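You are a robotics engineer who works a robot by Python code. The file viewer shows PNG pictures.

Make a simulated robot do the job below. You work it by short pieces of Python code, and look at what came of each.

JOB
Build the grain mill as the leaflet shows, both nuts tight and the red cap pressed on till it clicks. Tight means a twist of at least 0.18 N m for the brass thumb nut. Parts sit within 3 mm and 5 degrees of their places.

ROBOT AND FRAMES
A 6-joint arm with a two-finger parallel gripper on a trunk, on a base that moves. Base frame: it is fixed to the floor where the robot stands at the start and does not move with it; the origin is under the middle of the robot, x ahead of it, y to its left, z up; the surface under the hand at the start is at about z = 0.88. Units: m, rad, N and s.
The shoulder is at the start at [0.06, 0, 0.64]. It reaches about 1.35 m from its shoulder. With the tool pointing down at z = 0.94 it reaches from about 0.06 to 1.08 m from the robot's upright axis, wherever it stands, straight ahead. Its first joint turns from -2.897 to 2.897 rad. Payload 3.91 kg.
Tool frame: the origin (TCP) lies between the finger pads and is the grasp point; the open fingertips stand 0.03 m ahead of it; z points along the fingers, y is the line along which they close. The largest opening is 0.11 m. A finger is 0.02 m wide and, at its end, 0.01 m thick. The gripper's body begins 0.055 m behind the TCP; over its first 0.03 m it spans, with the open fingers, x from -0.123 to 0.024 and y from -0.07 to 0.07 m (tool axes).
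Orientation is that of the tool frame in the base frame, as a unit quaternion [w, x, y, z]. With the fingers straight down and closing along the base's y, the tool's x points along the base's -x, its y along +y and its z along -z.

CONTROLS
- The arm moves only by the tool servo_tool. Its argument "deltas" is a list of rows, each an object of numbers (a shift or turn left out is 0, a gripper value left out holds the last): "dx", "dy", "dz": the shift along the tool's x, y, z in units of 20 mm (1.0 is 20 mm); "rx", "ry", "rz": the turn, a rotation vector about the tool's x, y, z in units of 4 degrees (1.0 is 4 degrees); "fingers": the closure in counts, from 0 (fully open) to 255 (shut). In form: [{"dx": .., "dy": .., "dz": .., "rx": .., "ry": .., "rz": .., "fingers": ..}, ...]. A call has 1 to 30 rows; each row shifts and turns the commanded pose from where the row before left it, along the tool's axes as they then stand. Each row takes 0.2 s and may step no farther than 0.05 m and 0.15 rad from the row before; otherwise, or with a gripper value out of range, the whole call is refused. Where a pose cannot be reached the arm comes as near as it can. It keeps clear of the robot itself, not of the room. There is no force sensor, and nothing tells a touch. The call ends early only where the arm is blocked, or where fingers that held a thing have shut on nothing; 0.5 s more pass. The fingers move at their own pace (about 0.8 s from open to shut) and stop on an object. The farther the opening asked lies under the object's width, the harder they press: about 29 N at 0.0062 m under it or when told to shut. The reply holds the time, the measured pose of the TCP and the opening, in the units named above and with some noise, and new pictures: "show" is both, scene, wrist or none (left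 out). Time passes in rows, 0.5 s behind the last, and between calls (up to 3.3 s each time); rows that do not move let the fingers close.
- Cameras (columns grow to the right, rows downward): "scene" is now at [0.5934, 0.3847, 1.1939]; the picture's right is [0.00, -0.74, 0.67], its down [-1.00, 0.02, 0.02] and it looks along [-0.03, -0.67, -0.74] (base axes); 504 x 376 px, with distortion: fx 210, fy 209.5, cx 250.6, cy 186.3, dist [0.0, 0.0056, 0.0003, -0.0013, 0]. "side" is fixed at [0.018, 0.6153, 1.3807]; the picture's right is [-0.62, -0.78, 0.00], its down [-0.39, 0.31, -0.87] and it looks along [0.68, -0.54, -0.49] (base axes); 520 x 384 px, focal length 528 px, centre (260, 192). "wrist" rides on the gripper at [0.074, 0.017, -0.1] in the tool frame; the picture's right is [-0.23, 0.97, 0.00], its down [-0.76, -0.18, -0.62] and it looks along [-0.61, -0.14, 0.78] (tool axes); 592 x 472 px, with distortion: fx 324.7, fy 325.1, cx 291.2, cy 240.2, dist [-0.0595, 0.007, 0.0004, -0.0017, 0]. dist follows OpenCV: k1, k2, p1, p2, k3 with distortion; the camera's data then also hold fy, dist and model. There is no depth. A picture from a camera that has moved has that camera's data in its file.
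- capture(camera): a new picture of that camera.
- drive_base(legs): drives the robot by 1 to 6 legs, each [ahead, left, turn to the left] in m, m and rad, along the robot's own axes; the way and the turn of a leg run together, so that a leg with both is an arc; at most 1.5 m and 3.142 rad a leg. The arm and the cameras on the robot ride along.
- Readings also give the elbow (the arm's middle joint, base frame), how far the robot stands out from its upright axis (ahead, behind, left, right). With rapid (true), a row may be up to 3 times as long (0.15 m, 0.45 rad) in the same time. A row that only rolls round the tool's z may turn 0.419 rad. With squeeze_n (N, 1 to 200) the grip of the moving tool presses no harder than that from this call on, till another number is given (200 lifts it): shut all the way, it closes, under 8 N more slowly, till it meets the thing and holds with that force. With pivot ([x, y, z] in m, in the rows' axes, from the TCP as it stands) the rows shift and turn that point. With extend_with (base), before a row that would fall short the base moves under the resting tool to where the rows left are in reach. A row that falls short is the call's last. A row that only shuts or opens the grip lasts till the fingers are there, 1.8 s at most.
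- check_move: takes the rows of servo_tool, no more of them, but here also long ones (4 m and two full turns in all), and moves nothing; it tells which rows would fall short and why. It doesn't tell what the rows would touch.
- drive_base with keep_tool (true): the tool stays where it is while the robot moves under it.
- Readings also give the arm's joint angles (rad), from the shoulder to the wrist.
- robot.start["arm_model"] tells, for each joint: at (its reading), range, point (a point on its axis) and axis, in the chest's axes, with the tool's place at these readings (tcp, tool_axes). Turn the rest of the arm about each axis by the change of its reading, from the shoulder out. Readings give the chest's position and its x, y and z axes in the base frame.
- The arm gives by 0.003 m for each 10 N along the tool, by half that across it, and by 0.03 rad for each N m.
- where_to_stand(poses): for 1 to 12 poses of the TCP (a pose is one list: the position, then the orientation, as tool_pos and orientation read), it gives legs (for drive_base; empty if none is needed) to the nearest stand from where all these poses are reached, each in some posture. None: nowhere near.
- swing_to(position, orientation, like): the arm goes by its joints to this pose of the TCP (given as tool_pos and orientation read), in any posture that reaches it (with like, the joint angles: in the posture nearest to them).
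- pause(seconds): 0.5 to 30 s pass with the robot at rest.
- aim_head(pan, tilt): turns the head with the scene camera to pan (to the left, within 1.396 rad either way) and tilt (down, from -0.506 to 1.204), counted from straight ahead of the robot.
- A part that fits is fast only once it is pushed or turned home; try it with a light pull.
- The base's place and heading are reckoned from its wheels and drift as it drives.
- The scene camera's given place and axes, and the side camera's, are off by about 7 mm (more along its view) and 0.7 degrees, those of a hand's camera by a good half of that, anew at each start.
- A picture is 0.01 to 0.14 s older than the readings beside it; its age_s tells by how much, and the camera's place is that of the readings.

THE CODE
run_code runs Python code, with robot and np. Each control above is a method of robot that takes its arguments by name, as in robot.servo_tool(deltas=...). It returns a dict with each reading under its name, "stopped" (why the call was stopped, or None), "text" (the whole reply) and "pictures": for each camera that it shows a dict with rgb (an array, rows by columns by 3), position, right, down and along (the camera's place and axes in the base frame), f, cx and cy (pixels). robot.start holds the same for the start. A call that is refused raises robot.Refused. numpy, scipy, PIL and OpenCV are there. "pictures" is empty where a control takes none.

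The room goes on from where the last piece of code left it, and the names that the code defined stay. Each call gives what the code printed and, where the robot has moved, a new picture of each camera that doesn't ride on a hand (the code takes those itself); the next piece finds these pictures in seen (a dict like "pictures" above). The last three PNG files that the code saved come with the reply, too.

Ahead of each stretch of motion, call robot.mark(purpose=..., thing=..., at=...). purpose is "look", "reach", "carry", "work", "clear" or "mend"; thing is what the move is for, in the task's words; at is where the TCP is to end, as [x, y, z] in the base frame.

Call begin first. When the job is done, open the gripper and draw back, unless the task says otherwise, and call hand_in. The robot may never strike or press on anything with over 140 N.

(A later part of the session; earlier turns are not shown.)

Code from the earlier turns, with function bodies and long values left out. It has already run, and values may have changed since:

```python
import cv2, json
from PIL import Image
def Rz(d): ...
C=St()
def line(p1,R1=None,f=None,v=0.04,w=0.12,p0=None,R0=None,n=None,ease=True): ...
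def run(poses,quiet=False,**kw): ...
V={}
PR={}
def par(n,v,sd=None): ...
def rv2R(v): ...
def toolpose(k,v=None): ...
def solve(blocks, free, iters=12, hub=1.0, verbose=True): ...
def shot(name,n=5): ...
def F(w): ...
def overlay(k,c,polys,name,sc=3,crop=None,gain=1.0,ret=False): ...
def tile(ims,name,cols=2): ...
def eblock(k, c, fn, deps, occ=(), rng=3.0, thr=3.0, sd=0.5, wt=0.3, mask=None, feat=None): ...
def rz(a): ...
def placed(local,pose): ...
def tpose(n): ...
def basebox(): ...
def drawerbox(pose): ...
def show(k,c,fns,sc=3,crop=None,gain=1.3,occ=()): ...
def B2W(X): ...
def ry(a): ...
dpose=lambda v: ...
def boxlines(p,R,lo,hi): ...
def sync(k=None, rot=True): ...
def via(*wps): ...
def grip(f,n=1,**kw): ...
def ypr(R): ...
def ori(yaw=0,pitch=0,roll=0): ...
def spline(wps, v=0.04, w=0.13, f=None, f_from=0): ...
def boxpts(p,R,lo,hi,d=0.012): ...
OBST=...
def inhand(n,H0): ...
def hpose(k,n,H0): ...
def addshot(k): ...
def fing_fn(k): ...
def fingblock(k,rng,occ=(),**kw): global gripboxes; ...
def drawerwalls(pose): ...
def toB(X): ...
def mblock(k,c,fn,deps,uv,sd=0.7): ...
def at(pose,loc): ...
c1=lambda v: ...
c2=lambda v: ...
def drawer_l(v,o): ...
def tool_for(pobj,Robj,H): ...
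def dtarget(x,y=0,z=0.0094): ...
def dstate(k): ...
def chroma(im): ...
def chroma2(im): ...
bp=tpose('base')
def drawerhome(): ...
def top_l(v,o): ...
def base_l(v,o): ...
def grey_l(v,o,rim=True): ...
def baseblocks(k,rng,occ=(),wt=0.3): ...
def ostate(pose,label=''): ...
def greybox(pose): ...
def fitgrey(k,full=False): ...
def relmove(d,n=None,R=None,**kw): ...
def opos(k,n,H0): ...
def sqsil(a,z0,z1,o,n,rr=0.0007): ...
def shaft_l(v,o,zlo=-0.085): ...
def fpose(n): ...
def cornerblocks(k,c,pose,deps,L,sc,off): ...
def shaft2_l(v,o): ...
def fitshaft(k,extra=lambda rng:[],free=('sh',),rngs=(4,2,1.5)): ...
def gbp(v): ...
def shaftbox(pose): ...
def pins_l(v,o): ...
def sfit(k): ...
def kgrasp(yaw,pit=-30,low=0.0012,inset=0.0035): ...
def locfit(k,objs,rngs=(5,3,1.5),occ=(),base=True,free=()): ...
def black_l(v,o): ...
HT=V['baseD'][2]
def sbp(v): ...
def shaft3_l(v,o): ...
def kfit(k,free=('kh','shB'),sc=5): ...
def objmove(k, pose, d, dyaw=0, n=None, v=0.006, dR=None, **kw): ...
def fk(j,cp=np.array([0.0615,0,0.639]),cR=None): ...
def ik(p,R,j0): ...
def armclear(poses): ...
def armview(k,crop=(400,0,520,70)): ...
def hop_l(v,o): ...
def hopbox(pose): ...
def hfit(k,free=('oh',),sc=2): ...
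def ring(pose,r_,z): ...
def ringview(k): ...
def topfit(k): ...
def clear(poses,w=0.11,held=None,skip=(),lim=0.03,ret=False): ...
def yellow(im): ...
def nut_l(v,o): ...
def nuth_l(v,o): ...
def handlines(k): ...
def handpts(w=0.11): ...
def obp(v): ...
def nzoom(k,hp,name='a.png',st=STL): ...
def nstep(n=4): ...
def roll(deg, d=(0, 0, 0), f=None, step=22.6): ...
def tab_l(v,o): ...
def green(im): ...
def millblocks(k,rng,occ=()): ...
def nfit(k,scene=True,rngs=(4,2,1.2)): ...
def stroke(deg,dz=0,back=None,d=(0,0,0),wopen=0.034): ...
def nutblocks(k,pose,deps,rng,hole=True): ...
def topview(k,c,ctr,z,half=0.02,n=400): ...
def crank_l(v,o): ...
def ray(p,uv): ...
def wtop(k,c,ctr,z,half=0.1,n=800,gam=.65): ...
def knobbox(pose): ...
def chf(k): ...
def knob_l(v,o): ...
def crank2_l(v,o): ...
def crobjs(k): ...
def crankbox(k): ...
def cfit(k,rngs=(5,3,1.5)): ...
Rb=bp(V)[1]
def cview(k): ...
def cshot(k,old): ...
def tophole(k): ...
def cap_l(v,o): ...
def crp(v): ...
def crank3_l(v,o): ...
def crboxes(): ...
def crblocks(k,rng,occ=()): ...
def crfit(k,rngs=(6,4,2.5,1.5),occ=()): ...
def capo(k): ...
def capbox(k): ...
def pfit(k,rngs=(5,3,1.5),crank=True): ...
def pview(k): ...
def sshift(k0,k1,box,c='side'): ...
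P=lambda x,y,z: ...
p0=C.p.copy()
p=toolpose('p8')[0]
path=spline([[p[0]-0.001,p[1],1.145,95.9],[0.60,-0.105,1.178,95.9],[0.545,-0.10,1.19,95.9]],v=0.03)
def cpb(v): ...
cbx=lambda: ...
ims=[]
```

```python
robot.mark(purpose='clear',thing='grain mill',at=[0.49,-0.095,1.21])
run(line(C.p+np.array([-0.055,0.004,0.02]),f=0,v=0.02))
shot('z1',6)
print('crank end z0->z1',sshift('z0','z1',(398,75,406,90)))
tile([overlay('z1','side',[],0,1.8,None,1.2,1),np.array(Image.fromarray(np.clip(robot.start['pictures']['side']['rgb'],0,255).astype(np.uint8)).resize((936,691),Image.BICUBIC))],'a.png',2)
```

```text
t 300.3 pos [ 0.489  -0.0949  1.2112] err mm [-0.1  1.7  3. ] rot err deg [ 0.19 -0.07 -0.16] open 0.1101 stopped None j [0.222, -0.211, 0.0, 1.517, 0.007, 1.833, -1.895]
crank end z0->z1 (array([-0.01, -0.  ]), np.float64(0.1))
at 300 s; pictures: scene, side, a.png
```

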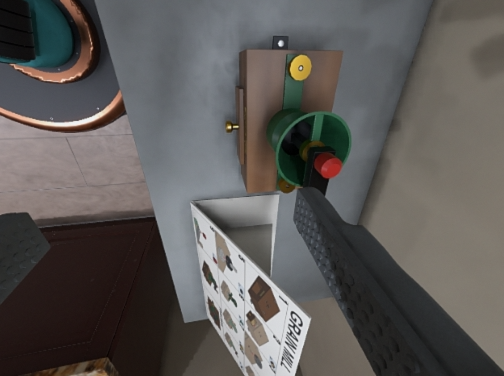

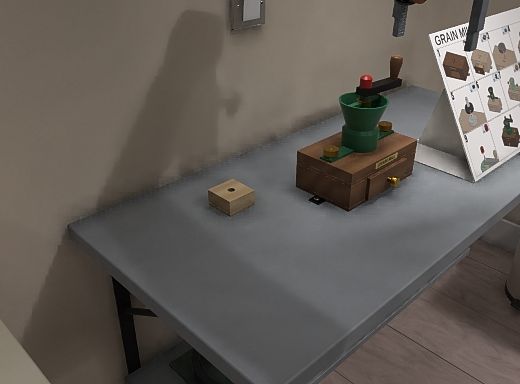

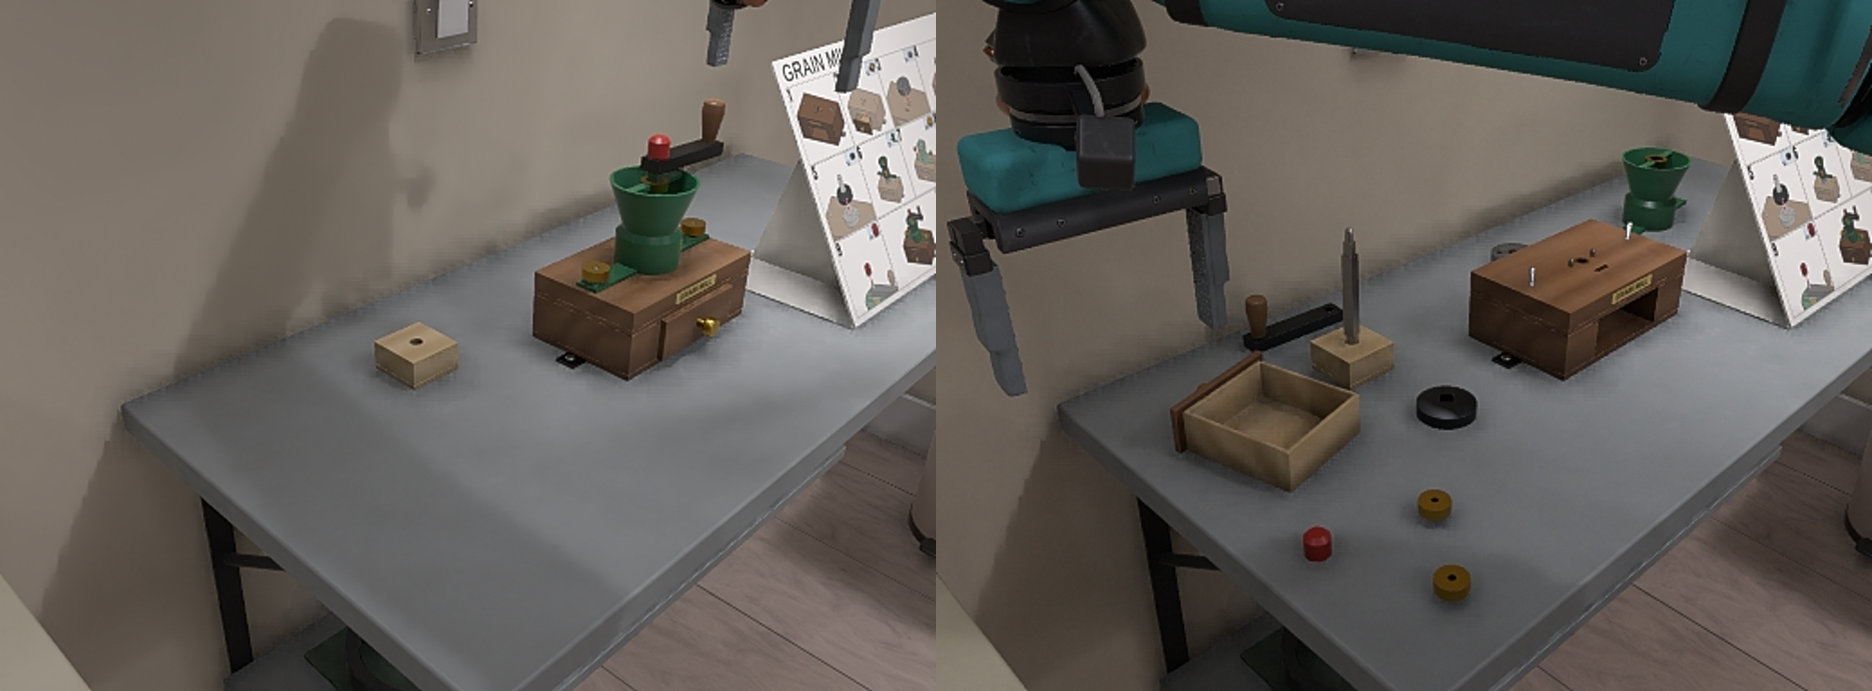

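Request:
hand_in()

```text
Handed in.
```

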